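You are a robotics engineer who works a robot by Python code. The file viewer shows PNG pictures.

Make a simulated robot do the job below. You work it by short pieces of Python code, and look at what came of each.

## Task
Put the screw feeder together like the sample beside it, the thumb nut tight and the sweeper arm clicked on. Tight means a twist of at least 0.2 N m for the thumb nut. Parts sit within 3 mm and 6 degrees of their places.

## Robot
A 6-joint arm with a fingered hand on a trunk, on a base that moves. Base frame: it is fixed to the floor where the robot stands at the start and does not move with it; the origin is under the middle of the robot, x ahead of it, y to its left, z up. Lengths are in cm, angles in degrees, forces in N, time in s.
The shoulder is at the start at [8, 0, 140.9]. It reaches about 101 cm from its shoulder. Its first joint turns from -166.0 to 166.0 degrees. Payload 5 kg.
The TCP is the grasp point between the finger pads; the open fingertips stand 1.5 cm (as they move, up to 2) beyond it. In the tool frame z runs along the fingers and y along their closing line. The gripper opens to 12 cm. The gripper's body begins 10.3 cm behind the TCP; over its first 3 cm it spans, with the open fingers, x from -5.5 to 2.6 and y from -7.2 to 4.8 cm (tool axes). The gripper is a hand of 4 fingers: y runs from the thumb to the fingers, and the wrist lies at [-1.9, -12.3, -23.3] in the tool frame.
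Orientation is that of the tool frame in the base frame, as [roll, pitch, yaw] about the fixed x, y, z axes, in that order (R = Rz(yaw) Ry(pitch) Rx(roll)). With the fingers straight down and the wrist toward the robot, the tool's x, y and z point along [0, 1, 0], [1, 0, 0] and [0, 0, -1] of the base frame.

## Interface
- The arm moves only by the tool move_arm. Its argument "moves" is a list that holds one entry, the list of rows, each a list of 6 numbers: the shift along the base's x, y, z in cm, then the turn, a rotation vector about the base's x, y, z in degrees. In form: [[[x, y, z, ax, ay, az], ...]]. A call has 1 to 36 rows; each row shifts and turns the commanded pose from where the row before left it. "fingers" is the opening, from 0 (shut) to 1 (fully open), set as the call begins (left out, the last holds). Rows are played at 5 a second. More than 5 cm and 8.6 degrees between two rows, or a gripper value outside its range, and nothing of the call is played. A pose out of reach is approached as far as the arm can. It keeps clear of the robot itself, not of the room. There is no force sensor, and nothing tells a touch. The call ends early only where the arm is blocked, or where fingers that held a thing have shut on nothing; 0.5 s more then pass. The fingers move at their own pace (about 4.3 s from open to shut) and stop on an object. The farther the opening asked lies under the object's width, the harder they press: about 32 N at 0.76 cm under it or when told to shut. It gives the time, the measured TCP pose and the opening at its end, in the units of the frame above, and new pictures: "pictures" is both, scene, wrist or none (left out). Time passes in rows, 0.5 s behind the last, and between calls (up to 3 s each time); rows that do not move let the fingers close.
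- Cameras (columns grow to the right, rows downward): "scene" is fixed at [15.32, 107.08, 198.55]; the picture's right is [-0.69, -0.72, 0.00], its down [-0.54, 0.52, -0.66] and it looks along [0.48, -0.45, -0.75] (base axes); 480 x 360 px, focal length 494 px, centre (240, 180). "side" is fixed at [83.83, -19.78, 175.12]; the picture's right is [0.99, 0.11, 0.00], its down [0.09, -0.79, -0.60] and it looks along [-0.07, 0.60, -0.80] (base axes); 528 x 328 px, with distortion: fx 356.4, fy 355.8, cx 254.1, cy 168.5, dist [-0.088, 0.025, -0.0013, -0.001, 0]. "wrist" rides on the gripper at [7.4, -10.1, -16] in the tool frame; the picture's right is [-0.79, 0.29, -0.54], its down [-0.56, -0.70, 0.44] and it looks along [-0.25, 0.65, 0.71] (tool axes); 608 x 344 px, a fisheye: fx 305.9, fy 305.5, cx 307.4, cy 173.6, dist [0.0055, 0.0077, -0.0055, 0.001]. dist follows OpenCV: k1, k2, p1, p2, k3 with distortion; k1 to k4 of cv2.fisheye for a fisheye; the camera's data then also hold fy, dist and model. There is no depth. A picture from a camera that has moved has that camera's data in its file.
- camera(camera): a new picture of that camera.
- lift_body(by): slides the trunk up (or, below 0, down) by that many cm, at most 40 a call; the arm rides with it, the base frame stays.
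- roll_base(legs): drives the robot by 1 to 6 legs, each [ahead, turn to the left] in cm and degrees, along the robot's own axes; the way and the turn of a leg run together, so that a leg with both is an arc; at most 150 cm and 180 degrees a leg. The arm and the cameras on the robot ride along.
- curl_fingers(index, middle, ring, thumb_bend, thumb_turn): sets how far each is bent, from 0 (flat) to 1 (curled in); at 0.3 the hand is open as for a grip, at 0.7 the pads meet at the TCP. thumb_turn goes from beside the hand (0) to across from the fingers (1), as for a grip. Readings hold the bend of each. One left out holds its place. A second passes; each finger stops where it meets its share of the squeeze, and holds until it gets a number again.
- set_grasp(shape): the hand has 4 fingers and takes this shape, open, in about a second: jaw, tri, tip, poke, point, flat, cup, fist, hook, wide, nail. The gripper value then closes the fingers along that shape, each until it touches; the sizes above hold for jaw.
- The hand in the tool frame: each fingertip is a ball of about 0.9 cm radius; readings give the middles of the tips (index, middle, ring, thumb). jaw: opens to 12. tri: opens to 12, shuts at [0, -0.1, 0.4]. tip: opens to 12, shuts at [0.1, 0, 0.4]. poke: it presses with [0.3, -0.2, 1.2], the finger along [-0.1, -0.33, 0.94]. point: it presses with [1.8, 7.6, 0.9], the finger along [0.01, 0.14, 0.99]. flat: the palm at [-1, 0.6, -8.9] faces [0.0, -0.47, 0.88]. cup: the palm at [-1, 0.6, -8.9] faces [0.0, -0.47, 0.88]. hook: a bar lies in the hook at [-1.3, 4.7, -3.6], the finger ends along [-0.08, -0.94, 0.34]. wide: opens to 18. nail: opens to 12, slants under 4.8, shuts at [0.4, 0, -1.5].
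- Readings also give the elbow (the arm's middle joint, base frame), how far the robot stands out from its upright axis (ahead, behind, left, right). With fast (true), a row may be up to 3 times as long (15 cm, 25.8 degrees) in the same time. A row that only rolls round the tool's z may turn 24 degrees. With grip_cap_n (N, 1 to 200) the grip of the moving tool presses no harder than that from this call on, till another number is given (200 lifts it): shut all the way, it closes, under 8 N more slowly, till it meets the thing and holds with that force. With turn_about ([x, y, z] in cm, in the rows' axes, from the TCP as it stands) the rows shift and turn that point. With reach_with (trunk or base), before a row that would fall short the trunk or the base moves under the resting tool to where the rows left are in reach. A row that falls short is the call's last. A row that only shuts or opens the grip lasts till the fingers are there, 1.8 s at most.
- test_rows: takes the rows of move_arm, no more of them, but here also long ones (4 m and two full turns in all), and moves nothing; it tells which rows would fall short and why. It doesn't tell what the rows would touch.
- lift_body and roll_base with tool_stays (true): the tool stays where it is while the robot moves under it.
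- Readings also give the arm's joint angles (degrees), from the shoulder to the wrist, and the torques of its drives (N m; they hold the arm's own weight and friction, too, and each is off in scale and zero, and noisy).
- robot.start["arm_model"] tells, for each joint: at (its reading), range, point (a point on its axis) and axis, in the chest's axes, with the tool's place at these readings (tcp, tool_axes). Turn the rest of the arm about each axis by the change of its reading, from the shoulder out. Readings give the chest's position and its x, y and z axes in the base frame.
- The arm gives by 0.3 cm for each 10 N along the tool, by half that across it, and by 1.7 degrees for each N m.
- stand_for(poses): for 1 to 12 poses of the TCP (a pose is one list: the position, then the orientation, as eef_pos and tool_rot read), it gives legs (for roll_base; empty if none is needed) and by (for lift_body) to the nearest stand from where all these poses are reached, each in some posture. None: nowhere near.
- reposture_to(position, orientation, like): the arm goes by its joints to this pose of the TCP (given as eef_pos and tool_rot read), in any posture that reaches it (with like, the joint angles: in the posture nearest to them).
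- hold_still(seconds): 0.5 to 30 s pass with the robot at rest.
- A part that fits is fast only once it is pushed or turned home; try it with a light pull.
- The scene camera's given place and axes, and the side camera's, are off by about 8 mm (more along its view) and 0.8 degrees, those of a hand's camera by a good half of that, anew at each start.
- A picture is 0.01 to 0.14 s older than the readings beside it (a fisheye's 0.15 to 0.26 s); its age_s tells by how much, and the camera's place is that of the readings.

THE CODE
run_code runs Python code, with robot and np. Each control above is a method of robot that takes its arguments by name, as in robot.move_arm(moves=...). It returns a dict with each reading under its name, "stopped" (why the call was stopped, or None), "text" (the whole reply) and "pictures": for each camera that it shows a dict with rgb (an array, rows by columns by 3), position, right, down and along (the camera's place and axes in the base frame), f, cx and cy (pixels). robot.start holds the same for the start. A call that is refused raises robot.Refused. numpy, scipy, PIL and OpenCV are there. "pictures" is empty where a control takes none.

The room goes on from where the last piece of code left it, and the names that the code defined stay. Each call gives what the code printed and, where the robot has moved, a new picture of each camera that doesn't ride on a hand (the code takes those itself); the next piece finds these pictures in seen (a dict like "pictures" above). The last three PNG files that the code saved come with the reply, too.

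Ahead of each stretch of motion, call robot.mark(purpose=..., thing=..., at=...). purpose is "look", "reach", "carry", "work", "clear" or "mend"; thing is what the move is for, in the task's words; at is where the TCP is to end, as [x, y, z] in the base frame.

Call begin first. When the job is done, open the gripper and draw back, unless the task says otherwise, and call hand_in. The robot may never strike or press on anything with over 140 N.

Request:
begin()

```text
The code runs in /workdir/runs/start0.
time_s: 0.0
eef_pos: [33.76, 63.01, 114.66]
tool_rot: [180.0, 0.0, 90.0]
width: 11.96
shape: jaw
bend: [0.3, 0.3, 0.3, 0.3, 0.97]
fingertips: [[0.81, 6.8, 0.37], [-1.41, 6.9, 0.53], [-3.6, 6.9, 0.02], [-0.02, -6.89, 0.18]]
joint angles: [-77.6, 51.6, 0.0, 79.3, -40.5, -115.1, 54.7]
joint torques: [-2.22, 37.81, -1.25, 7.69, -0.81, 0.85, 0.06]
elbow: [15.57, 33.59, 118.68]
trunk travel left (down, up): [-68.8, 15.2]
robot x, y, heading: [0.02, -0.08, -0.0]
stands out: [42.9, 29.6, 72.1, 33.8]
chest position: [0.03, 0.06, 140.92]
chest axes: [[1.0, 0.0, -0.0001], [0.0, 1.0, -0.0002], [0.0001, 0.0002, 1.0]]
at 0 s; pictures: scene, side
```

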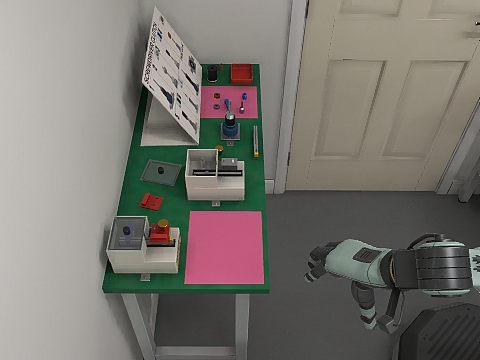

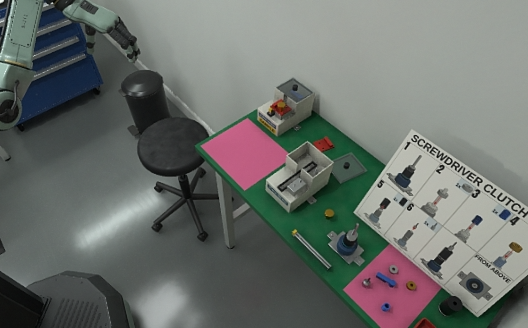

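```python
from PIL import Image
import cv2
print(robot.start.keys())
for k,v in robot.start.items():
    if k!='pictures': print(k, v)
P=robot.start['pictures']
for k,v in P.items():
    print(k,{a:b for a,b in v.items() if a!='rgb'})
def crop(p,box,s,name):
    im=Image.fromarray(p['rgb'] if isinstance(p,dict) else p).crop(box)
    im=im.resize((int(im.width*s),int(im.height*s)),Image.BICUBIC); im.save(name)
crop(P['scene'],(95,130,275,300),6,'a.png')
crop(P['side'],(230,65,390,245),6,'b.png')
w=robot.camera(camera='wrist')
print({a:b for a,b in w['pictures']['wrist'].items() if a!='rgb'})
crop(w['pictures']['wrist'],(0,0,608,344),2,'c.png')
```

```text
dict_keys(['stopped', 'text', 'time_s', 'eef_pos', 'tool_rot', 'width', 'shape', 'bend', 'fingertips', 'joint angles', 'joint torques', 'elbow', 'trunk travel left (down, up)', 'robot x, y, heading', 'stands out', 'chest position', 'chest axes', 'pictures', 'arm_model'])
stopped None
text time_s: 0.0
eef_pos: [33.76, 63.01, 114.66]
tool_rot: [180.0, 0.0, 90.0]
width: 11.96
shape: jaw
bend: [0.3, 0.3, 0.3, 0.3, 0.97]
fingertips: [[0.81, 6.8, 0.37], [-1.41, 6.9, 0.53], [-3.6, 6.9, 0.02], [-0.02, -6.89, 0.18]]
joint angles: [-77.6, 51.6, 0.0, 79.3, -40.5, -115.1, 54.7]
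joint torques: [-2.22, 37.81, -1.25, 7.69, -0.81, 0.85, 0.06]
elbow: [15.57, 33.59, 118.68]
trunk travel left (down, up): [-68.8, 15.2]
robot x, y, heading: [0.02, -0.08, -0.0]
stands out: [42.9, 29.6, 72.1, 33.8]
chest position: [0.03, 0.06, 140.92]
chest axes: [[1.0, 0.0, -0.0001], [0.0, 1.0, -0.0002], [0.0001, 0.0002, 1.0]]
time_s 0.0
eef_pos [33.76, 63.01, 114.66]
tool_rot [180.0, 0.0, 90.0]
width 11.96
shape jaw
bend [0.3, 0.3, 0.3, 0.3, 0.97]
fingertips [[0.81, 6.8, 0.37], [-1.41, 6.9, 0.53], [-3.6, 6.9, 0.02], [-0.02, -6.89, 0.18]]
joint angles [-77.6, 51.6, 0.0, 79.3, -40.5, -115.1, 54.7]
joint torques [-2.22, 37.81, -1.25, 7.69, -0.81, 0.85, 0.06]
elbow [15.57, 33.59, 118.68]
trunk travel left (down, up) [-68.8, 15.2]
robot x, y, heading [0.02, -0.08, -0.0]
stands out [42.9, 29.6, 72.1, 33.8]
chest position [0.03, 0.06, 140.92]
chest axes [[1.0, 0.0, -0.0001], [0.0, 1.0, -0.0002], [0.0001, 0.0002, 1.0]]
arm_model {'at': [-77.58, 51.55, 0.0, 79.26, -40.46, -115.09, 54.69], 'range': [[-164.0, 164.0], [-66.0, 124.0], [0.0, 0.0], [2.0, 147.0], [-164.0, 164.0], [-115.0, 115.0], [-172.0, 172.0]], 'point': [[7.99, -0.04, 10.51], [7.99, -0.03, 0.01], [10.05, 9.31, -7.59], [15.37, 33.46, -22.27], [17.69, 43.97, -18.09], [21.45, 61.05, -2.98], [25.66, 61.05, -8.57]], 'axis': [[0.0001, 0.0002, -1.0], [0.9766, -0.2151, 0.0], [0.0, 0.0, 0.0], [0.9766, -0.2151, 0.0], [0.1628, 0.739, 0.6538], [0.6518, -0.578, 0.491], [0.6018, 0.0003, -0.7987]], 'slides': [False, False, False, False, False, False, False], 'tcp': [33.74, 63.0, -26.28], 'tool_axes': [[-0.0001, 1.0, 0.0002], [1.0, 0.0001, 0.0], [0.0, 0.0002, -1.0]]}
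scene {'position': array([ 15.32, 107.08, 198.55]), 'right': array([-0.6907, -0.7232,  0.    ]), 'down': array([-0.5449,  0.5204, -0.6575]), 'along': array([ 0.4755, -0.4541, -0.7534]), 'f': 494.5, 'cx': 240.0, 'cy': 180.0, 'age_s': 0.101}
wrist {'position': array([ 23.86,  70.54, 130.57]), 'right': array([ 0.289 , -0.7886,  0.5429]), 'down': array([-0.7008, -0.5606, -0.4411]), 'along': array([ 0.6522, -0.253 , -0.7147]), 'f': 305.9, 'cx': 307.4, 'cy': 173.6, 'fy': 305.5, 'dist': array([ 0.0055,  0.0077, -0.0055,  0.001 ]), 'model': 'fisheye', 'age_s': 0.18}
side {'position': array([ 83.83, -19.78, 175.12]), 'right': array([0.9936, 0.1127, 0.    ]), 'down': array([ 0.09  , -0.7932, -0.6023]), 'along': array([-0.0679,  0.5985, -0.7983]), 'f': 356.4, 'cx': 254.1, 'cy': 168.5, 'fy': 355.8, 'dist': array([-0.088 ,  0.025 , -0.0013, -0.001 ,  0.    ]), 'model': 'radial', 'age_s': 0.104}
{'position': array([ 23.86,  70.54, 130.57]), 'right': array([ 0.289 , -0.7886,  0.5429]), 'down': array([-0.7008, -0.5606, -0.4411]), 'along': array([ 0.6522, -0.253 , -0.7147]), 'f': 305.9, 'cx': 307.4, 'cy': 173.6, 'fy': 305.5, 'dist': array([ 0.0055,  0.0077, -0.0055,  0.001 ]), 'model': 'fisheye', 'age_s': 0.18}
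at 0 s; pictures: a.png, b.png, c.png
```

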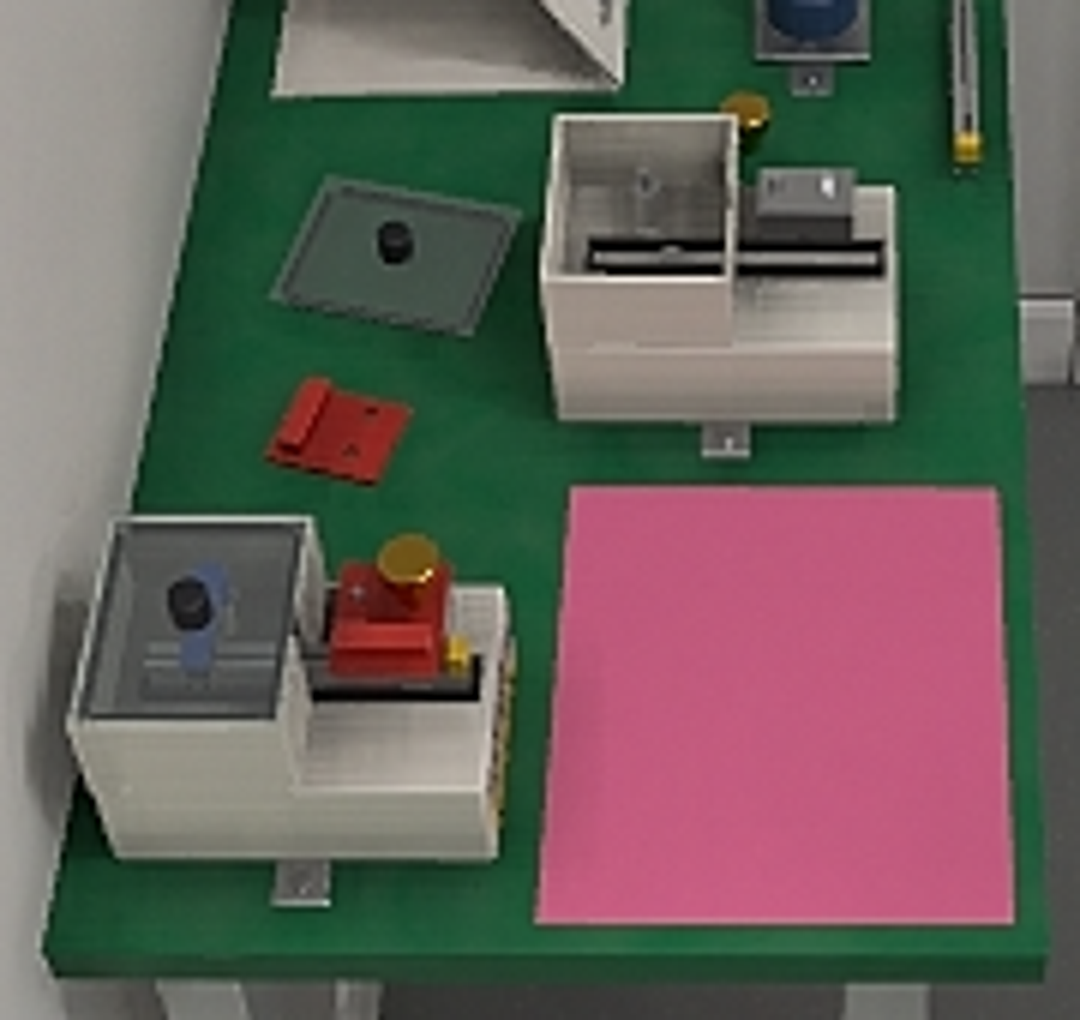

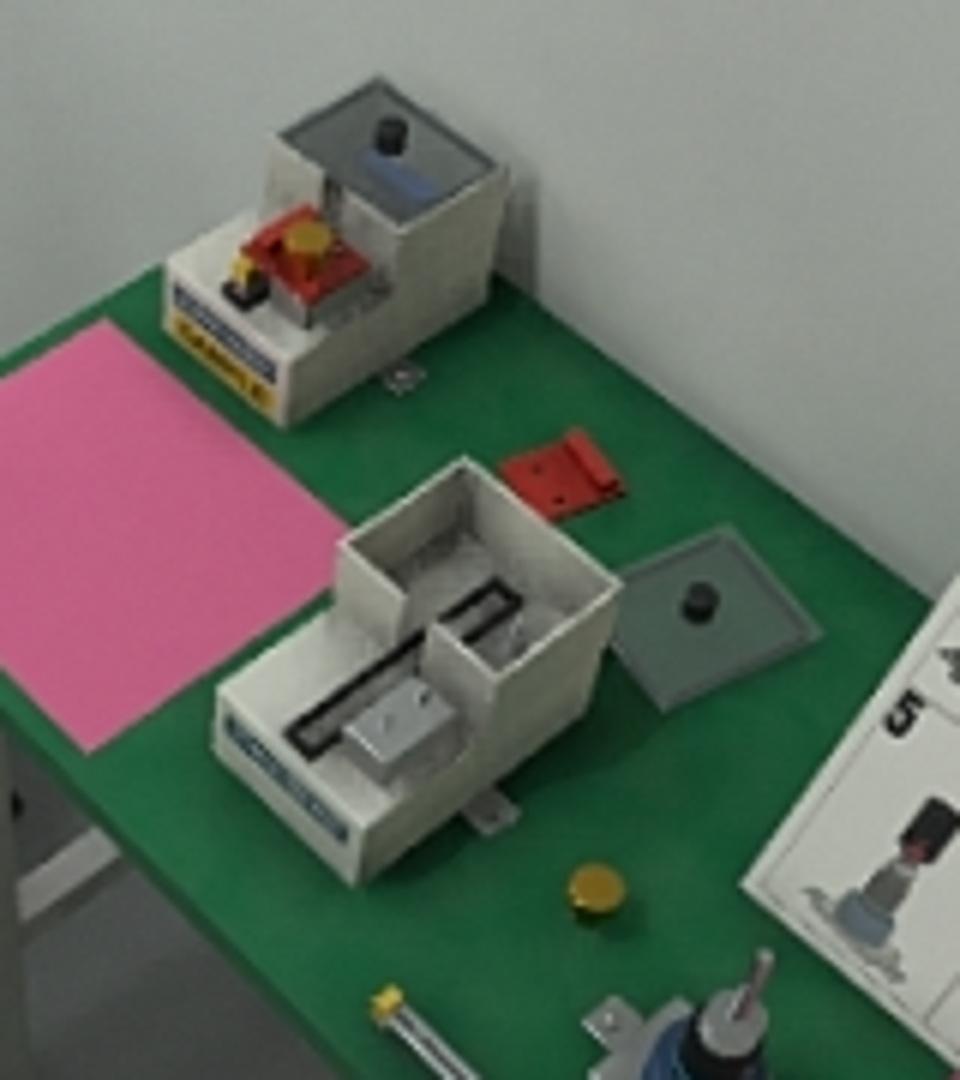

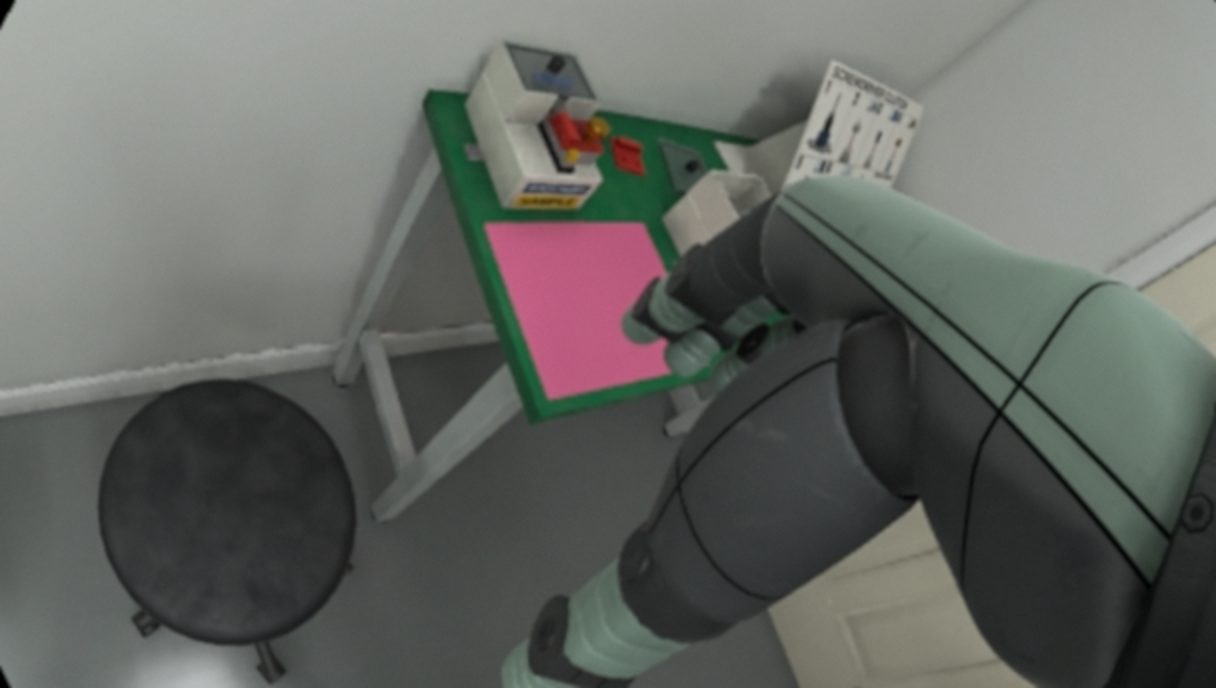

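```python
crop(P['scene'],(170,50,280,170),9,'a.png')
crop(P['side'],(280,195,460,328),7,'b.png')
crop(P['side'],(340,120,528,328),5,'c.png')
```

```text
at 0 s; pictures: a.png, b.png, c.png
```

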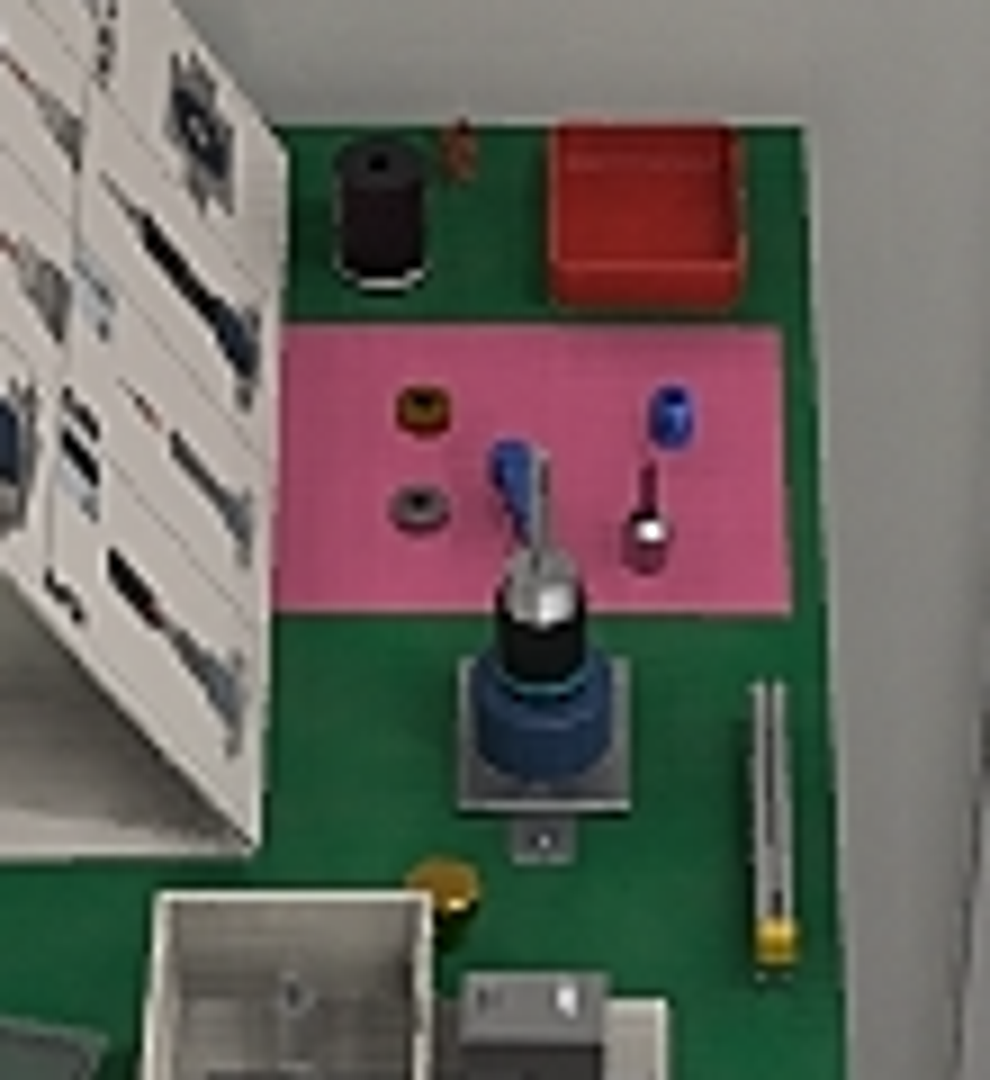

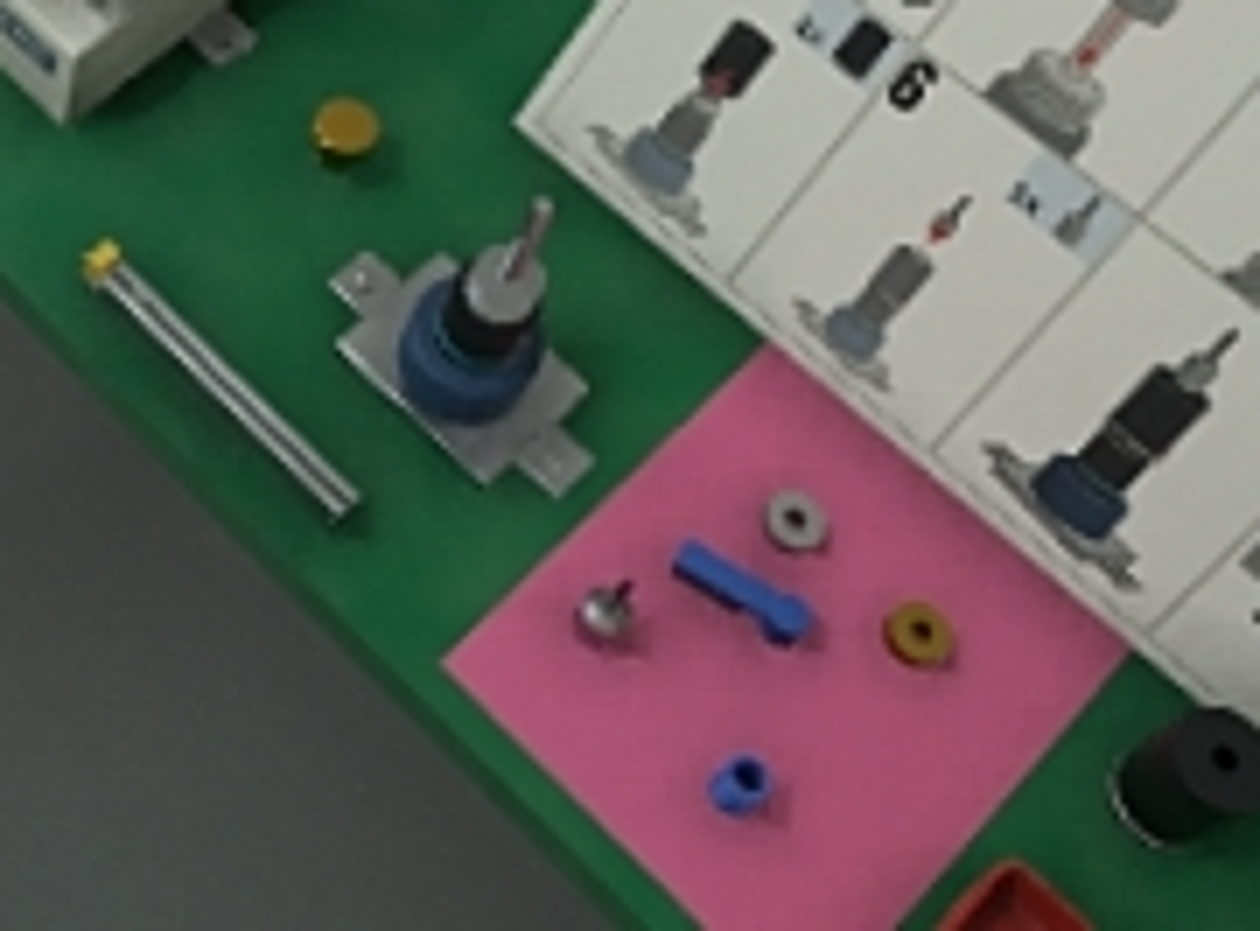

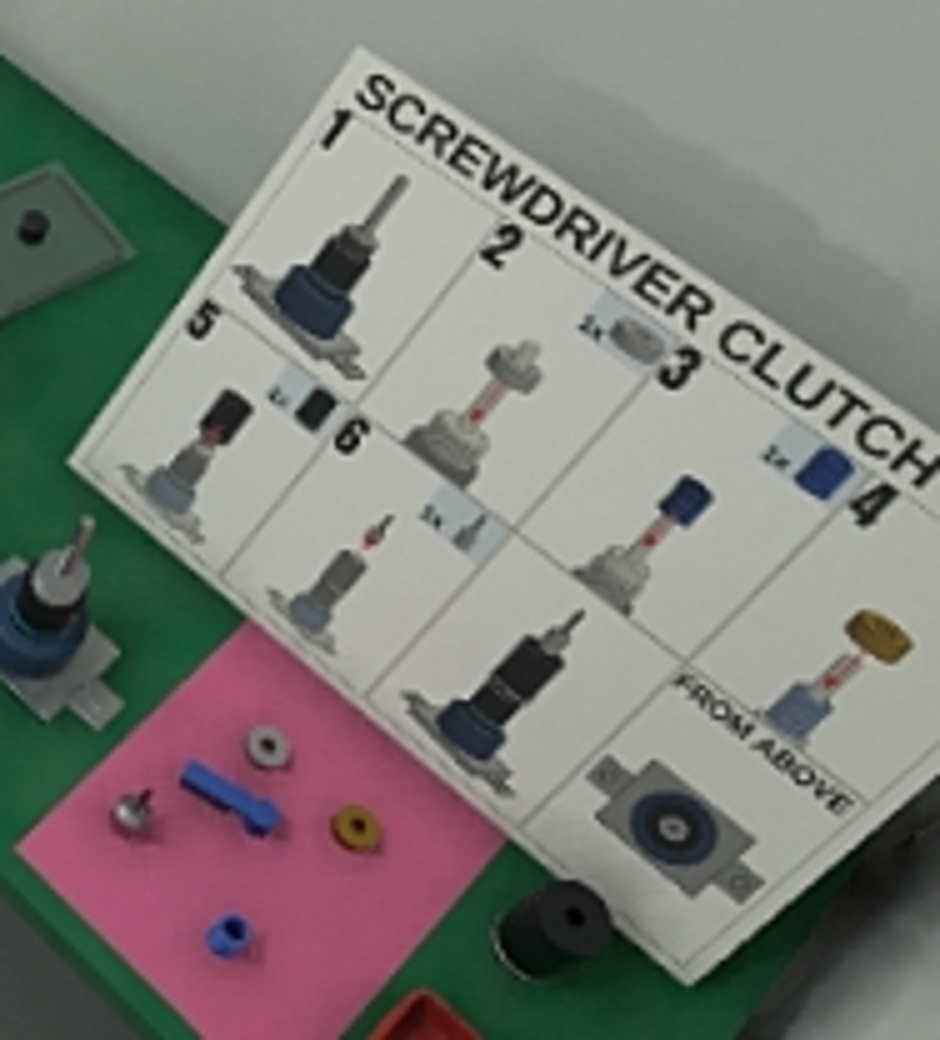

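```python
from scipy.spatial.transform import Rotation as Rot
from scipy.optimize import least_squares
from PIL import ImageDraw
np.set_printoptions(precision=3,suppress=True,linewidth=150)
def Kof(c): return np.array([[c['f'],0,c['cx']],[0,c.get('fy',c['f']),c['cy']],[0,0,1.]])
def Rc(c):
    M=np.array([c['right'],c['down'],c['along']],float)
    u,s,vt=np.linalg.svd(M); return u@vt
def proj(c,X):
    X=np.atleast_2d(np.array(X,float)); Y=(X-c['position'])@Rc(c).T
    x=Y[:,0]/Y[:,2]; y=Y[:,1]/Y[:,2]
    m=c.get('model')
    if m=='fisheye':
        r=np.hypot(Y[:,0],Y[:,1]); th=np.arctan2(r,Y[:,2]); k=c['dist']
        td=th*(1+k[0]*th**2+k[1]*th**4+k[2]*th**6+k[3]*th**8)
        x=td*Y[:,0]/np.maximum(r,1e-9); y=td*Y[:,1]/np.maximum(r,1e-9)
    elif m=='radial':
        k1,k2,p1,p2,k3=c['dist']; r2=x*x+y*y; g=1+k1*r2+k2*r2**2+k3*r2**3
        x,y=x*g+2*p1*x*y+p2*(r2+2*x*x), y*g+p1*(r2+2*y*y)+2*p2*x*y
    return np.c_[c['f']*x+c['cx'], c.get('fy',c['f'])*y+c['cy']]
def ray(c,uv):
    u,v=uv; x=(u-c['cx'])/c['f']; y=(v-c['cy'])/c.get('fy',c['f']); m=c.get('model')
    if m=='fisheye':
        td=np.hypot(x,y); th=td; k=c['dist']
        for i in range(20): th=td/(1+k[0]*th**2+k[1]*th**4+k[2]*th**6+k[3]*th**8)
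        d=np.array([np.sin(th)*x/max(td,1e-9),np.sin(th)*y/max(td,1e-9),np.cos(th)])
    elif m=='radial':
        q=cv2.undistortPoints(np.array([[[u,v]]],float),Kof(c),np.array(c['dist']))[0,0]; d=np.array([q[0],q[1],1])
    else: d=np.array([x,y,1.])
    d=Rc(c).T@d; return d/np.linalg.norm(d)
def onz(c,uv,z):
    d=ray(c,uv); p=np.array(c['position']); return p+d*(z-p[2])/d[2]
def tri(obs):
    A=np.zeros((3,3)); b=np.zeros(3)
    for c,uv in obs:
        d=ray(c,uv); M=np.eye(3)-np.outer(d,d); A+=M; b+=M@c['position']
    X=np.linalg.solve(A,b)
    return X,[np.round(proj(c,X)[0]-uv,1) for c,uv in obs]
S,D,W0=P['scene'],P['side'],P['wrist']
ims=[robot.camera(camera='scene')['pictures']['scene']['rgb'].astype(float) for i in range(3)]
print(np.abs(ims[0]-ims[1]).mean(), np.abs(ims[2]-ims[1]).mean())
print(robot.camera(camera='scene')['text'])
def sa(u,v): return (95+u/6-.5,130+v/6-.5)
def sb(u,v): return (230+u/6-.5,65+v/6-.5)
pairs={'hop top back-left':(sa(541,277),sb(465,458)),'hop top back-right':(sa(556,116),sb(620,581)),'hop front-right':(sa(736,116),sb(496,680)),'hop front-left':(sa(733,279),sb(340,541)),
'deck front-left':(sa(896,347),sb(217,688)),'deck front right':(sa(893,187),sb(361,823)),
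'mat c1':(sa(997,489),sb(88,753)),'mat c2':(sa(536,922),sb(106,319)),'nut':(sa(745,108),sb(597,886)),'lidknob':(sa(395,234),sb(701,594)),
'sample knob':(sa(187,594),sb(392,127)),'sample nut':(sa(408,558),sb(308,236)),'red c':(sa(413,408),sb(553,523))}
for k,(a,b) in pairs.items(): print(k,*tri([(S,a),(D,b)]))
```

```text
0.8447781635802469 0.8440104166666667
taken
hop top back-left [92.436 54.058 93.876] [array([2.5, 1.5]), array([ 2.4, -1.3])]
hop top back-right [100.117  46.822  93.961] [array([2.2, 1.5]), array([ 2.4, -1.3])]
hop front-right [94.166 40.253 93.806] [array([2.2, 1.3]), array([ 2.4, -1.2])]
hop front-left [86.273 47.646 93.958] [array([2. , 1.1]), array([ 1.9, -1. ])]
deck front-left [80.997 41.862 88.777] [array([2.4, 1.1]), array([ 2.3, -1.1])]
deck front right [88.564 34.72  88.963] [array([2.4, 1.2]), array([ 2.6, -1.2])]
mat c1 [74.548 41.111 82.96 ] [array([2.5, 1. ]), array([ 2.3, -1. ])]
mat c2 [71.577 72.627 83.016] [array([2.9, 1.4]), array([ 2.1, -1. ])]
nut [100.275  34.397  85.81 ] [array([2.2, 1.3]), array([ 2.6, -1.3])]
lidknob [106.145  53.393  85.459] [array([2.3, 1.6]), array([ 2.3, -1.3])]
sample knob [87.547 77.245 95.716] [array([2.7, 1.7]), array([ 2. , -1.3])]
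sample nut [83.386 68.866 94.524] [array([2.7, 1.6]), array([ 2.1, -1.2])]
red c [98.242 58.997 83.371] [array([1.5, 1. ]), array([ 1.4, -0.8])]
at 0 s; pictures: none, as the robot has not moved
```

```python
def snap(cam,n=6):
    ps=[robot.camera(camera=cam)['pictures'][cam] for i in range(n)]
    p=dict(ps[-1]); p['f32']=np.mean([q['rgb'].astype(np.float32) for q in ps],0); p['rgb']=np.clip(p['f32']+.5,0,255).astype(np.uint8); return p
import time
t=time.time()
S=snap('scene',12); D=snap('side',12); W0=snap('wrist',6)
print(time.time()-t, robot.camera(camera='wrist').keys())
ang=np.radians(-43.5); U=np.array([np.cos(ang),np.sin(ang),0]); V=np.array([-np.sin(ang),np.cos(ang),0]); Z=np.array([0,0,1.])
B=np.array([U,V,Z])
def tob(X): return np.array(X)@B.T
def tow(X): return np.array(X)@B
def sc(u,v): return (170+u/9-.5,50+v/9-.5)
def sd(u,v): return (280+u/7-.5,195+v/7-.5)
pairs.update({'rail yellow':(sc(777,930),sd(101,256)),'rail end':(sc(768,684),sd(347,507)),'hub':(sc(514,455),sd(792,612)),'clutch top':(sc(540,455),sd(542,203)),'poster':(sc(258,848),sd(515,123)),
'mat2':(sc(792,611),sd(441,662)),'washer':(sc(420,502),sd(796,518)),'bit':(sc(650,465),sd(627,583))})
for k,(a,b) in pairs.items(): 
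    X,r=tri([(S,a),(D,b)]); print(k,tob(X),r)
for k,p in {'bench fl':sa(1047,955),'bench bl':sa(43,950),'lid1':sa(328,176),'lid2':sa(523,210),'lid3':sa(472,337),'lid4':sa(270,298),'r1':sa(413,408),'r2':sa(377,482),'r3':sa(264,458)}.items(): print(k,tob(onz(S,p,83)))
crop(D,(0,0,528,328),2.5,'a.png'); crop(S,(0,0,480,360),2.5,'b.png')
```

```text
7.05267333984375 dict_keys(['stopped', 'text', 'taken', 'pictures'])
hop top back-left [ 29.84  102.842  93.876] [array([2.5, 1.5]), array([ 2.4, -1.3])]
hop top back-right [ 40.392 102.88   93.961] [array([2.2, 1.5]), array([ 2.4, -1.3])]
hop front-right [40.597 94.018 93.806] [array([2.2, 1.3]), array([ 2.4, -1.2])]
hop front-left [29.783 93.947 93.958] [array([2. , 1.1]), array([ 1.9, -1. ])]
deck front-left [29.937 86.12  88.777] [array([2.4, 1.1]), array([ 2.3, -1.1])]
deck front right [40.342 86.148 88.963] [array([2.4, 1.2]), array([ 2.6, -1.2])]
mat c1 [25.776 81.136 82.96 ] [array([2.5, 1. ]), array([ 2.3, -1. ])]
mat c2 [  1.927 101.953  83.016] [array([2.9, 1.4]), array([ 2.1, -1. ])]
nut [49.06  93.976 85.81 ] [array([2.2, 1.3]), array([ 2.6, -1.3])]
lidknob [ 40.242 111.795  85.459] [array([2.3, 1.6]), array([ 2.3, -1.3])]
sample knob [ 10.333 116.295  95.716] [array([2.7, 1.7]), array([ 2. , -1.3])]
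sample nut [ 13.082 107.353  94.524] [array([2.7, 1.6]), array([ 2.1, -1.2])]
red c [ 30.651 110.421  83.371] [array([1.5, 1. ]), array([ 1.4, -0.8])]
rail yellow [46.854 82.067 85.667] [array([2.4, 1.2]), array([ 2.8, -1.3])]
rail end [60.381 82.113 84.94 ] [array([2.1, 1.1]), array([ 2.8, -1.3])]
hub [74.182 91.933 84.455] [array([1.7, 1.1]), array([ 2.5, -1.2])]
clutch top [59.028 90.548 97.049] [array([1.9, 1.3]), array([ 2.6, -1.3])]
poster [ 53.07  100.872  83.479] [array([2.3, 1.5]), array([ 2.6, -1.4])]
mat2 [66.596 81.056 83.063] [array([1.9, 1. ]), array([ 2.6, -1.2])]
washer [71.992 95.52  83.823] [array([2. , 1.4]), array([ 2.8, -1.4])]
bit [69.525 86.52  87.803] [array([2. , 1.2]), array([ 2.9, -1.4])]
bench fl [ 0.684 80.471 83.   ]
bench bl [  1.065 124.06   83.   ]
lid1 [ 47.384 117.133  83.   ]
lid2 [ 44.858 106.477  83.   ]
lid3 [ 35.996 108.427  83.   ]
lid4 [ 38.683 119.111  83.   ]
r1 [ 31.326 110.985  83.   ]
r2 [ 26.652 112.291  83.   ]
r3 [ 28.166 118.036  83.   ]
at 0 s; pictures: a.png, b.png
```

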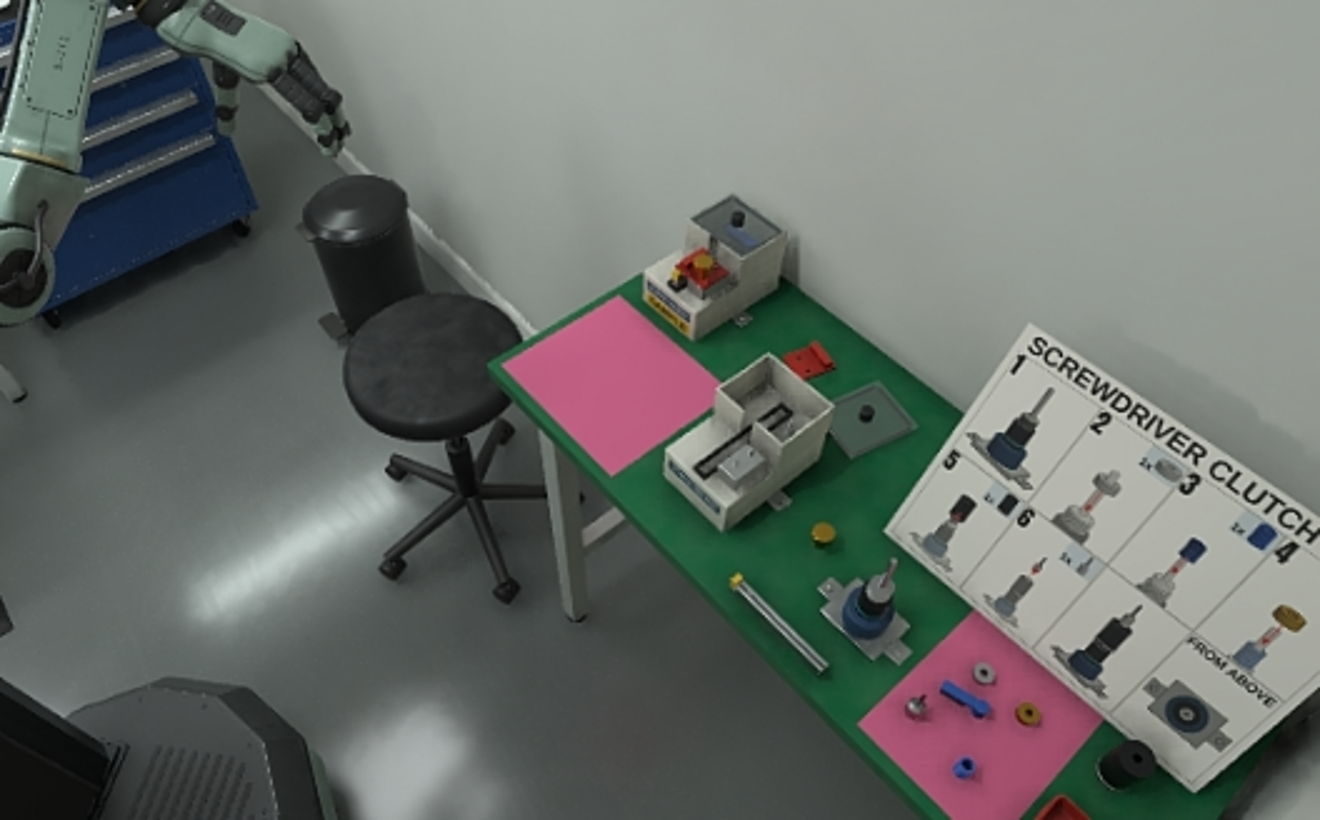

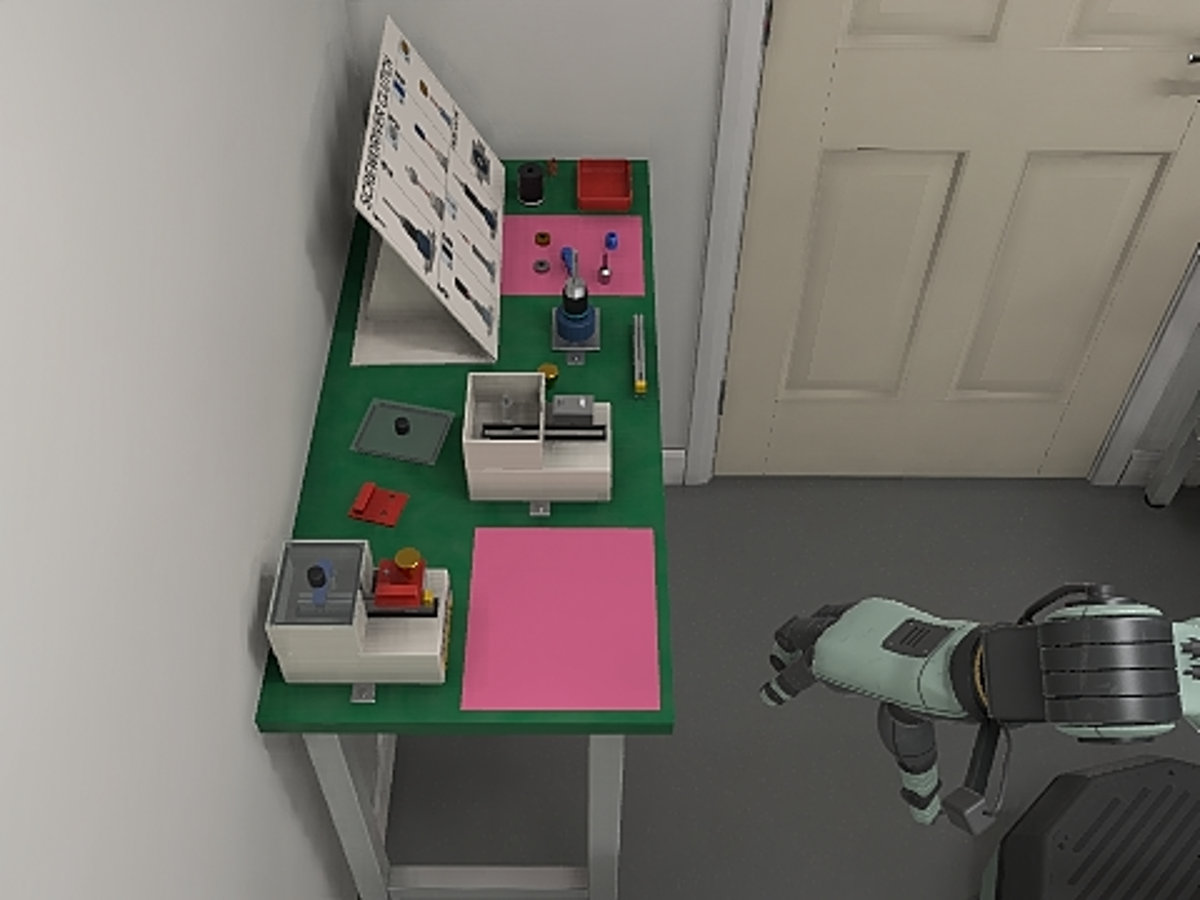

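```python
for p in [(65,715),(165,680),(255,690),(325,770),(340,820)]: print([onz(D,np.array(p)/2.5,z) for z in (15,30)])
for p in [(985,900),(1000,845),(1060,775),(1160,758)]: print('S',[onz(S,np.array(p)/2.5,z) for z in (15,30)])
print('poster top',tob(tri([(S,(355/2.5,207/2.5)),(D,(1030/2.5,323/2.5))])[0]))
AM=robot.start['arm_model']; J=[0,1,3,4,5,6]
q0=np.array(AM['at']); AP=np.array(AM['point']); AX=np.array(AM['axis']); RG=np.array(AM['range'])
def rodr(a,t):
    K=np.array([[0,-a[2],a[1]],[a[2],0,-a[0]],[-a[1],a[0],0]]); return np.eye(3)+np.sin(t)*K+(1-np.cos(t))*K@K
def fk(q,full=False):
    R=np.eye(3); t=np.zeros(3); pts=[];axs=[]
    for j in J:
        a=AX[j]/np.linalg.norm(AX[j]); pts.append(R@AP[j]+t); axs.append(R@a)
        Rj=rodr(a,np.radians(q[j]-q0[j])); t=t+R@(AP[j]-Rj@AP[j]); R=R@Rj
    p=R@np.array(AM['tcp'])+t; Rt=R@np.array(AM['tool_axes']).T
    return (p,Rt,np.array(pts),np.array(axs)) if full else (p,Rt)
def ik(p,R,chest,head,qi):
    Rh=Rot.from_euler('z',head,degrees=True).as_matrix(); pc=Rh.T@(p-chest); Rt=Rh.T@R
    def res(x):
        q=np.zeros(7); q[J]=x; a,b=fk(q); return np.r_[a-pc,30*Rot.from_matrix(b@Rt.T).as_rotvec()]
    s=least_squares(res,np.clip(np.array(qi)[J],RG[J,0]+.1,RG[J,1]-.1),bounds=(RG[J,0],RG[J,1]),max_nfev=40)
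    q=np.zeros(7); q[J]=s.x; return q,np.linalg.norm(s.fun)
def Rb(psi,tx=0,ty=0):
    # tool orientation in base frame; psi = direction of tool y in the bench frame (90 = away from robot)
    a=np.radians(psi); y=np.cos(a)*U+np.sin(a)*V; z=-Z; x=np.cross(y,z)
    return np.array([x,y,z]).T@Rot.from_euler('XY',[tx,ty],degrees=True).as_matrix()
goals={'rail':([50,82,85],90),'railin':([35,91,92],180),'plate':([30,116,85],105),'platein':([35,91,94],180),'nut':([49,94,86],120),'nut0':([37.5,90,94],180),'nut1':([37.5,90,94],90),'nut2':([37.5,90,94],0),'arm':([72,91,85],100),'armin':([36,98,93],90),'lid':([41,112,86],75),'lidup':([41,112,100],80)}
for bx,by,hd,cz in [(60,0,0,141),(62,0,0,135),(62,5,46,141),(62,5,46,147),(64,4,20,141)]:
    print(bx,by,hd,cz,tob([bx,by,0]))
    for k,(p,psi) in goals.items():
        q,e=ik(tow(p),Rb(psi),np.array([bx,by,cz]),hd,[-50+hd,40,0,60,0,-70,0]); print('  ',k,np.round(q),round(e,2))
```

```text
[array([-27.489,  19.919,  15.   ]), array([-17.061,  16.2  ,  30.   ])]
[array([-11.185,  29.101,  15.   ]), array([-2.284, 24.521, 30.   ])]
[array([ 6.792, 29.59 , 15.   ]), array([14.009, 24.965, 30.   ])]
[array([24.454, 17.077, 15.   ]), array([30.017, 13.624, 30.   ])]
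[array([29.606,  9.157, 15.   ]), array([34.686,  6.446, 30.   ])]
S [array([26.796, 16.504, 15.   ]), array([25.858, 23.906, 30.   ])]
S [array([30.166,  7.672, 15.   ]), array([28.953, 15.796, 30.   ])]
S [array([30.234, -9.117, 15.   ]), array([29.015,  0.379, 30.   ])]
S [array([ 20.701, -23.4  ,  15.   ]), array([ 20.261, -12.737,  30.   ])]
poster top [ 52.752 115.886 108.777]
60 0 0 141 [43.522 41.301  0.   ]
   rail [-40. -20.   0. 128.   4. -71.  -7.] 0.0
   railin [ -49.   15.    0.  103.   40. -111.  -70.] 0.0
   plate [-60.  33.   0.  62.   1. -58.  -1.] 0.0
   platein [ -49.   16.    0.  105.   41. -113.  -68.] 0.0
   nut [-35.   2.   0. 110.  24. -83. -38.] 0.0
   nut0 [ -46.   15.    0.  107.   42. -115.  -70.] 0.11
   nut1 [-64.  -1.   0. 128. -11. -91.  14.] 0.0
   nut2 [ -75.   11.    0.  103.  -41. -115.   97.] 8.12
   arm [ -7.   7.   0. 102.  27. -83. -46.] 0.0
   armin [-63.   8.   0. 114. -10. -87.  14.] 0.0
   lid [-57.  23.   0.  80. -16. -70.  26.] 0.0
   lidup [-56.  29.   0.  95. -11. -89.  16.] 0.0
62 0 0 135 [44.973 42.678  0.   ]
   rail [-43. -20.   0. 138.   2. -82.  -3.] 0.0
   railin [ -51.   16.    0.  111.   42. -115.  -62.] 1.08
   plate [-62.  32.   0.  74.  -0. -69.   1.] 0.0
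   platein [ -51.   17.    0.  113.   43. -115.  -61.] 2.19
   nut [-37.   3.   0. 119.  22. -92. -33.] 0.0
   nut0 [ -48.   14.    0.  115.   44. -115.  -63.] 3.24
   nut1 [ -68.    3.    0.  135.  -13. -103.   14.] 0.0
   nut2 [ -77.   10.    0.  112.  -45. -115.   92.] 12.06
   arm [ -7.   7.   0. 113.  27. -93. -41.] 0.0
   armin [-65.  12.   0. 121. -11. -97.  14.] 0.0
   lid [-59.  24.   0.  90. -16. -80.  25.] 0.0
   lidup [-58.  32.   0. 101. -13. -98.  15.] 0.0
62 5 46 141 [41.531 46.305  0.   ]
   rail [ 33. -27.   0. 133.  20. -74. -34.] 0.0
   railin [   7.    4.    0.  116.   42. -115.  -77.] 2.02
   plate [ -8.  19.   0.  85.   5. -67.  -8.] 0.0
   platein [   7.    4.    0.  118.   43. -115.  -75.] 3.15
   nut [ 26.  -4.   0. 117.  30. -90. -51.] 0.0
   nut0 [  11.    2.    0.  119.   43. -115.  -78.] 4.25
   nut1 [ -6. -14.   0. 140.  -3. -89.   4.] 0.0
   nut2 [ -23.   -4.    0.  122.  -42. -115.   90.] 7.59
   arm [ 54.   7.   0. 101.  33. -90. -58.] 0.0
   armin [ -7.  -3.   0. 128.  -4. -88.   5.] 0.0
   lid [ -3.  12.   0.  97. -11. -74.  17.] 0.0
   lidup [ -2.  19.   0. 112.  -7. -95.   8.] 0.0
62 5 46 147 [41.531 46.305  0.   ]
   rail [ 33. -28.   0. 123.  22. -65. -38.] 0.0
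   railin [   8.    3.    0.  108.   40. -112.  -83.] 0.0
   plate [ -8.  18.   0.  76.   5. -58.  -9.] 0.0
   platein [   8.    4.    0.  111.   41. -114.  -81.] 0.0
   nut [ 26.  -6.   0. 108.  31. -81. -56.] 0.0
   nut0 [  11.    2.    0.  112.   41. -115.  -84.] 0.83
   nut1 [ -6. -18.   0. 132.  -3. -77.   5.] 0.0
   nut2 [ -24.   -3.    0.  114.  -39. -115.   96.] 4.4
   arm [ 54.   6.   0.  92.  33. -82. -64.] 0.0
   armin [ -7.  -7.   0. 121.  -4. -77.   6.] 0.0
   lid [ -3.  10.   0.  89. -12. -64.  19.] 0.0
   lidup [ -2.  15.   0. 107.  -7. -85.   9.] 0.0
64 4 20 141 [43.671 46.956  0.   ]
   rail [-10. -31.   0. 135.  11. -68. -18.] 0.0
   railin [ -26.    6.    0.  116.   41. -115.  -70.] 0.0
   plate [-40.  21.   0.  83.   1. -66.  -2.] 0.0
   platein [ -27.    6.    0.  118.   42. -115.  -68.] 0.99
   nut [ -9.  -7.   0. 119.  26. -86. -43.] 0.0
   nut0 [ -23.    4.    0.  120.   43. -115.  -71.] 2.05
   nut1 [-45. -12.   0. 138. -11. -91.  15.] 0.0
   nut2 [ -56.   -2.    0.  118.  -41. -115.   97.] 9.48
   arm [ 22.   1.   0. 108.  31. -89. -54.] 0.0
   armin [-43.  -2.   0. 126. -10. -89.  13.] 0.0
   lid [-36.  13.   0.  96. -15. -75.  24.] 0.0
   lidup [-35.  20.   0. 111. -11. -95.  14.] 0.0
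at 0 s; pictures: none, as the robot has not moved
```

```python
LOG=[]; PICS={}
def pose(r): return np.array(r['eef_pos'],float), Rot.from_euler('xyz',r['tool_rot'],degrees=True).as_matrix()
def show(r):
    p,R=pose(r); y=tob(R[:,1]); z=tob(R[:,2])
    print('t',r['time_s'],'tcp_b',tob(p),'psi %.2f'%np.degrees(np.arctan2(y[1],y[0])),'z',z,'w',r['width'],'stop',r['stopped']); print('   q',r['joint angles'],'tq',r['joint torques'],'chest',r['chest position']); print('   tips',r['fingertips'],r['bend'])
def keep(name,r,n=4):
    p=snap('wrist',n); p['tp'],p['tR']=pose(r); p['r']={k:v for k,v in r.items() if k!='pictures'}; PICS[name]=p; return p
W0['tp'],W0['tR']=pose(robot.start); PICS['w0']=W0
robot.mark(purpose='reach',thing='rail of the screw feeder',at=[91.8,63,114.7])
r=robot.roll_base(legs=[[58,0]]); print(r['text']); show(r)
p=keep('w1',r); crop(p,(0,0,608,344),2.5,'a.png')
```

```text
time_s: 3.4
eef_pos: [91.61, 62.68, 114.52]
tool_rot: [-179.9, 0.0, 89.6]
width: 11.97
shape: jaw
bend: [0.3, 0.3, 0.3, 0.3, 0.97]
fingertips: [[0.81, 6.8, 0.37], [-1.41, 6.9, 0.53], [-3.6, 6.9, 0.02], [0.07, -6.97, 0.16]]
joint angles: [-77.5, 51.6, 0.0, 79.3, -40.4, -115.1, 54.7]
joint torques: [-3.15, 38.19, -1.03, 7.54, -0.73, 0.8, 0.09]
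elbow: [72.99, 33.33, 118.54]
trunk travel left (down, up): [-68.8, 15.2]
robot x, y, heading: [57.46, -0.03, -0.5]
stands out: [43.1, 29.6, 72.1, 33.8]
chest position: [57.53, -0.21, 140.85]
chest axes: [[1.0, -0.0075, -0.0013], [0.0075, 1.0, -0.0003], [0.0013, 0.0003, 1.0]]
t 3.4 tcp_b [ 23.305 108.527 114.52 ] psi 43.10 z [-0.001 -0.001 -1.   ] w 11.97 stop None
   q [-77.5, 51.6, 0.0, 79.3, -40.4, -115.1, 54.7] tq [-3.15, 38.19, -1.03, 7.54, -0.73, 0.8, 0.09] chest [57.53, -0.21, 140.85]
   tips [[0.81, 6.8, 0.37], [-1.41, 6.9, 0.53], [-3.6, 6.9, 0.02], [0.07, -6.97, 0.16]] [0.3, 0.3, 0.3, 0.3, 0.97]
at 3 s; pictures: scene, side, a.png
```

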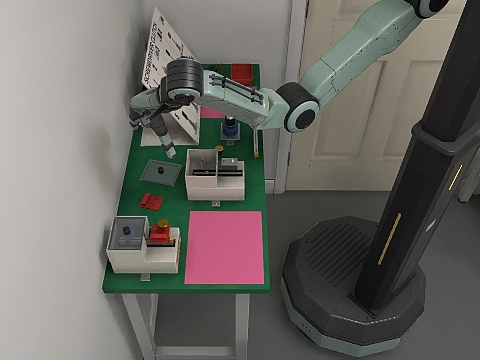

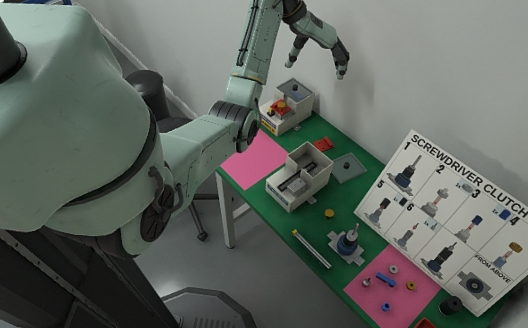

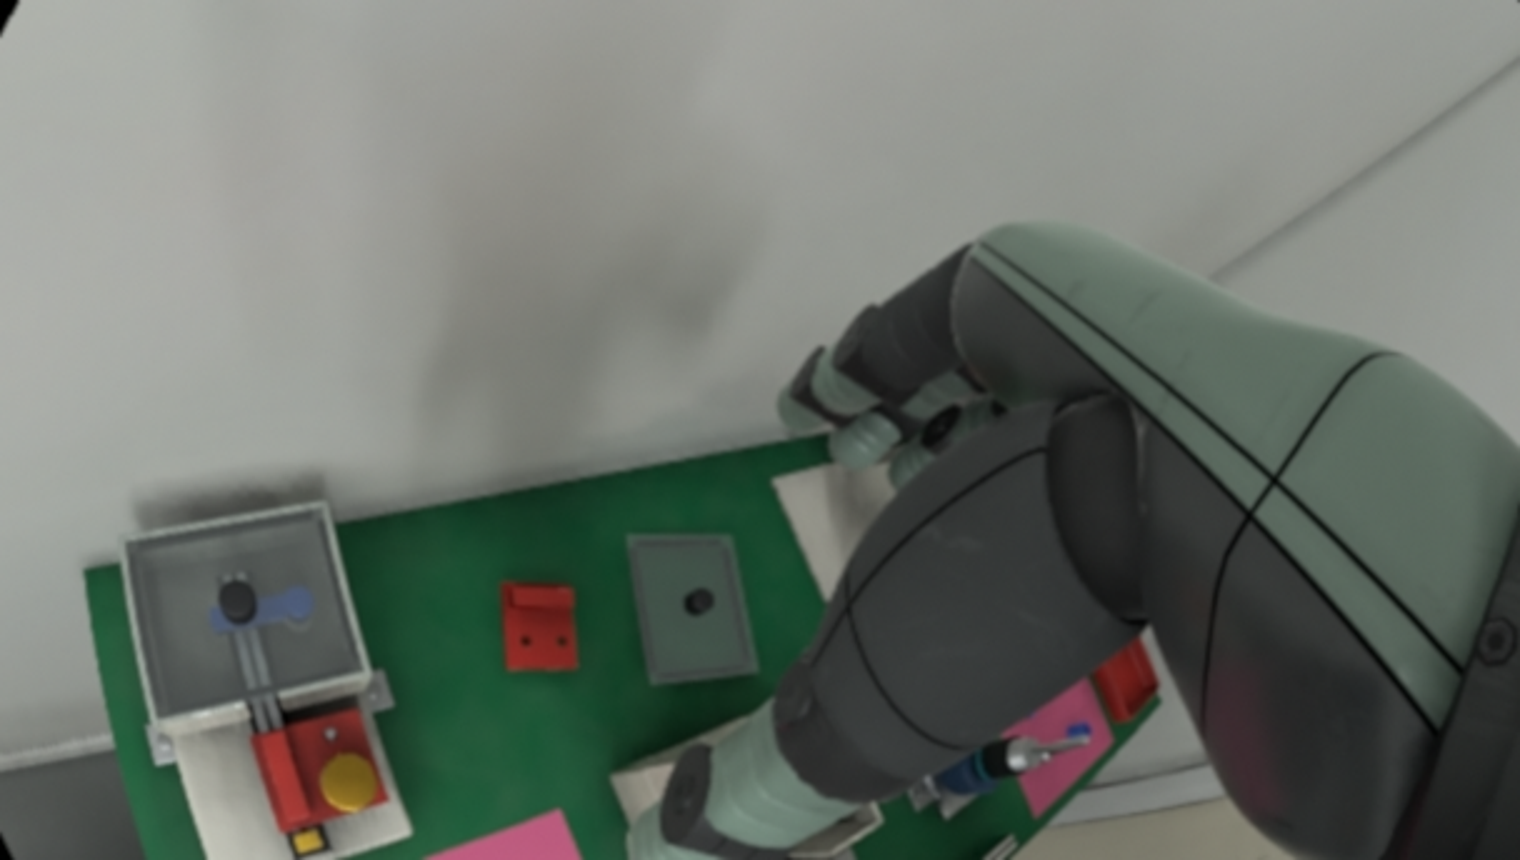

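```python
from scipy.spatial.transform import Slerp
from scipy.ndimage import gaussian_filter1d
last=r
def plan(wps,p0=None,R0=None,step=3.0,astep=6.0,blend=0.0):
    # wps: list of (bench position, R); smooth timing
    if p0 is None: p0,R0=pose(last)
    ps=[p0]+[tow(w[0]) for w in wps]; Rs=[R0]+[w[1] for w in wps]
    L=[0]
    for i in range(1,len(ps)):
        L.append(L[-1]+max(np.linalg.norm(ps[i]-ps[i-1])/step,np.degrees(Rot.from_matrix(Rs[i]@Rs[i-1].T).magnitude())/astep,1e-4))
    L=np.array(L); n=max(2,int(np.ceil(L[-1]))+2)
    w=np.minimum(np.minimum(np.arange(1,n+1),np.arange(n,0,-1))/3,1); s=np.r_[0,np.cumsum(w)]/w.sum()*L[-1]; s[-1]=L[-1]
    pp=np.array([np.interp(s,L,np.array(ps)[:,k]) for k in range(3)]).T
    for k in range(int(blend)): pp[1:-1]=.25*pp[:-2]+.5*pp[1:-1]+.25*pp[2:]
    RR=Slerp(L,Rot.from_matrix(Rs))(np.clip(s,0,L[-1]))
    return [[float(x) for x in np.r_[pp[i+1]-pp[i],np.degrees((RR[i+1]*RR[i].inv()).as_rotvec())]] for i in range(n)]
def run(rows,**kw):
    global last
    last=robot.move_arm(moves=[rows],**kw); LOG.append({k:v for k,v in last.items() if k!='pictures'}); show(last); return last
def go(wps,step=3.0,astep=6.0,blend=0,**kw): return run(plan(wps,step=step,astep=astep,blend=blend),**kw)
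def mark(purpose,thing,pb): robot.mark(purpose=purpose,thing=thing,at=[round(float(x),2) for x in tow(pb)])
rows=plan([([46.5,93,103],Rb(62))])
print(len(rows),robot.test_rows(moves=[rows])['text'])
mark('reach','rail of the screw feeder',[46.5,93,103])
r=run(rows); p=keep('w2',r); crop(p,(0,0,608,344),2.5,'a.png'); crop(p,(20,130,280,344),5,'b.png')
```

```text
13 would fall short: row 2, 4 (row 2: joint 5 at its end (1 is at the shoulder); short by 1.0 cm and 1.0 degrees; another posture of the arm reaches the last pose; with reach_with the robot looks for a place from which the rows are in reach)
fingertips at the last pose, as now bent (base frame): [[103.9, 38.2, 102.7], [104.7, 36.2, 102.6], [105.4, 34.1, 103.1], [91.1, 33.1, 102.9]]
t 5.0 tcp_b [ 24.761 107.647 113.68 ] psi 44.50 z [ 0.001 -0.001 -1.   ] w 11.97 stop None
   q [-76.6, 48.7, 0.0, 83.9, -40.1, -115.3, 52.0] tq [-2.33, 36.93, -0.93, 7.74, -0.72, 0.88, 0.06] chest [57.26, -0.07, 140.85]
   tips [[0.81, 6.8, 0.37], [-1.41, 6.9, 0.53], [-3.6, 6.9, 0.02], [0.07, -6.97, 0.16]] [0.3, 0.3, 0.3, 0.3, 0.97]
at 5 s; pictures: scene, side, a.png, b.png
```

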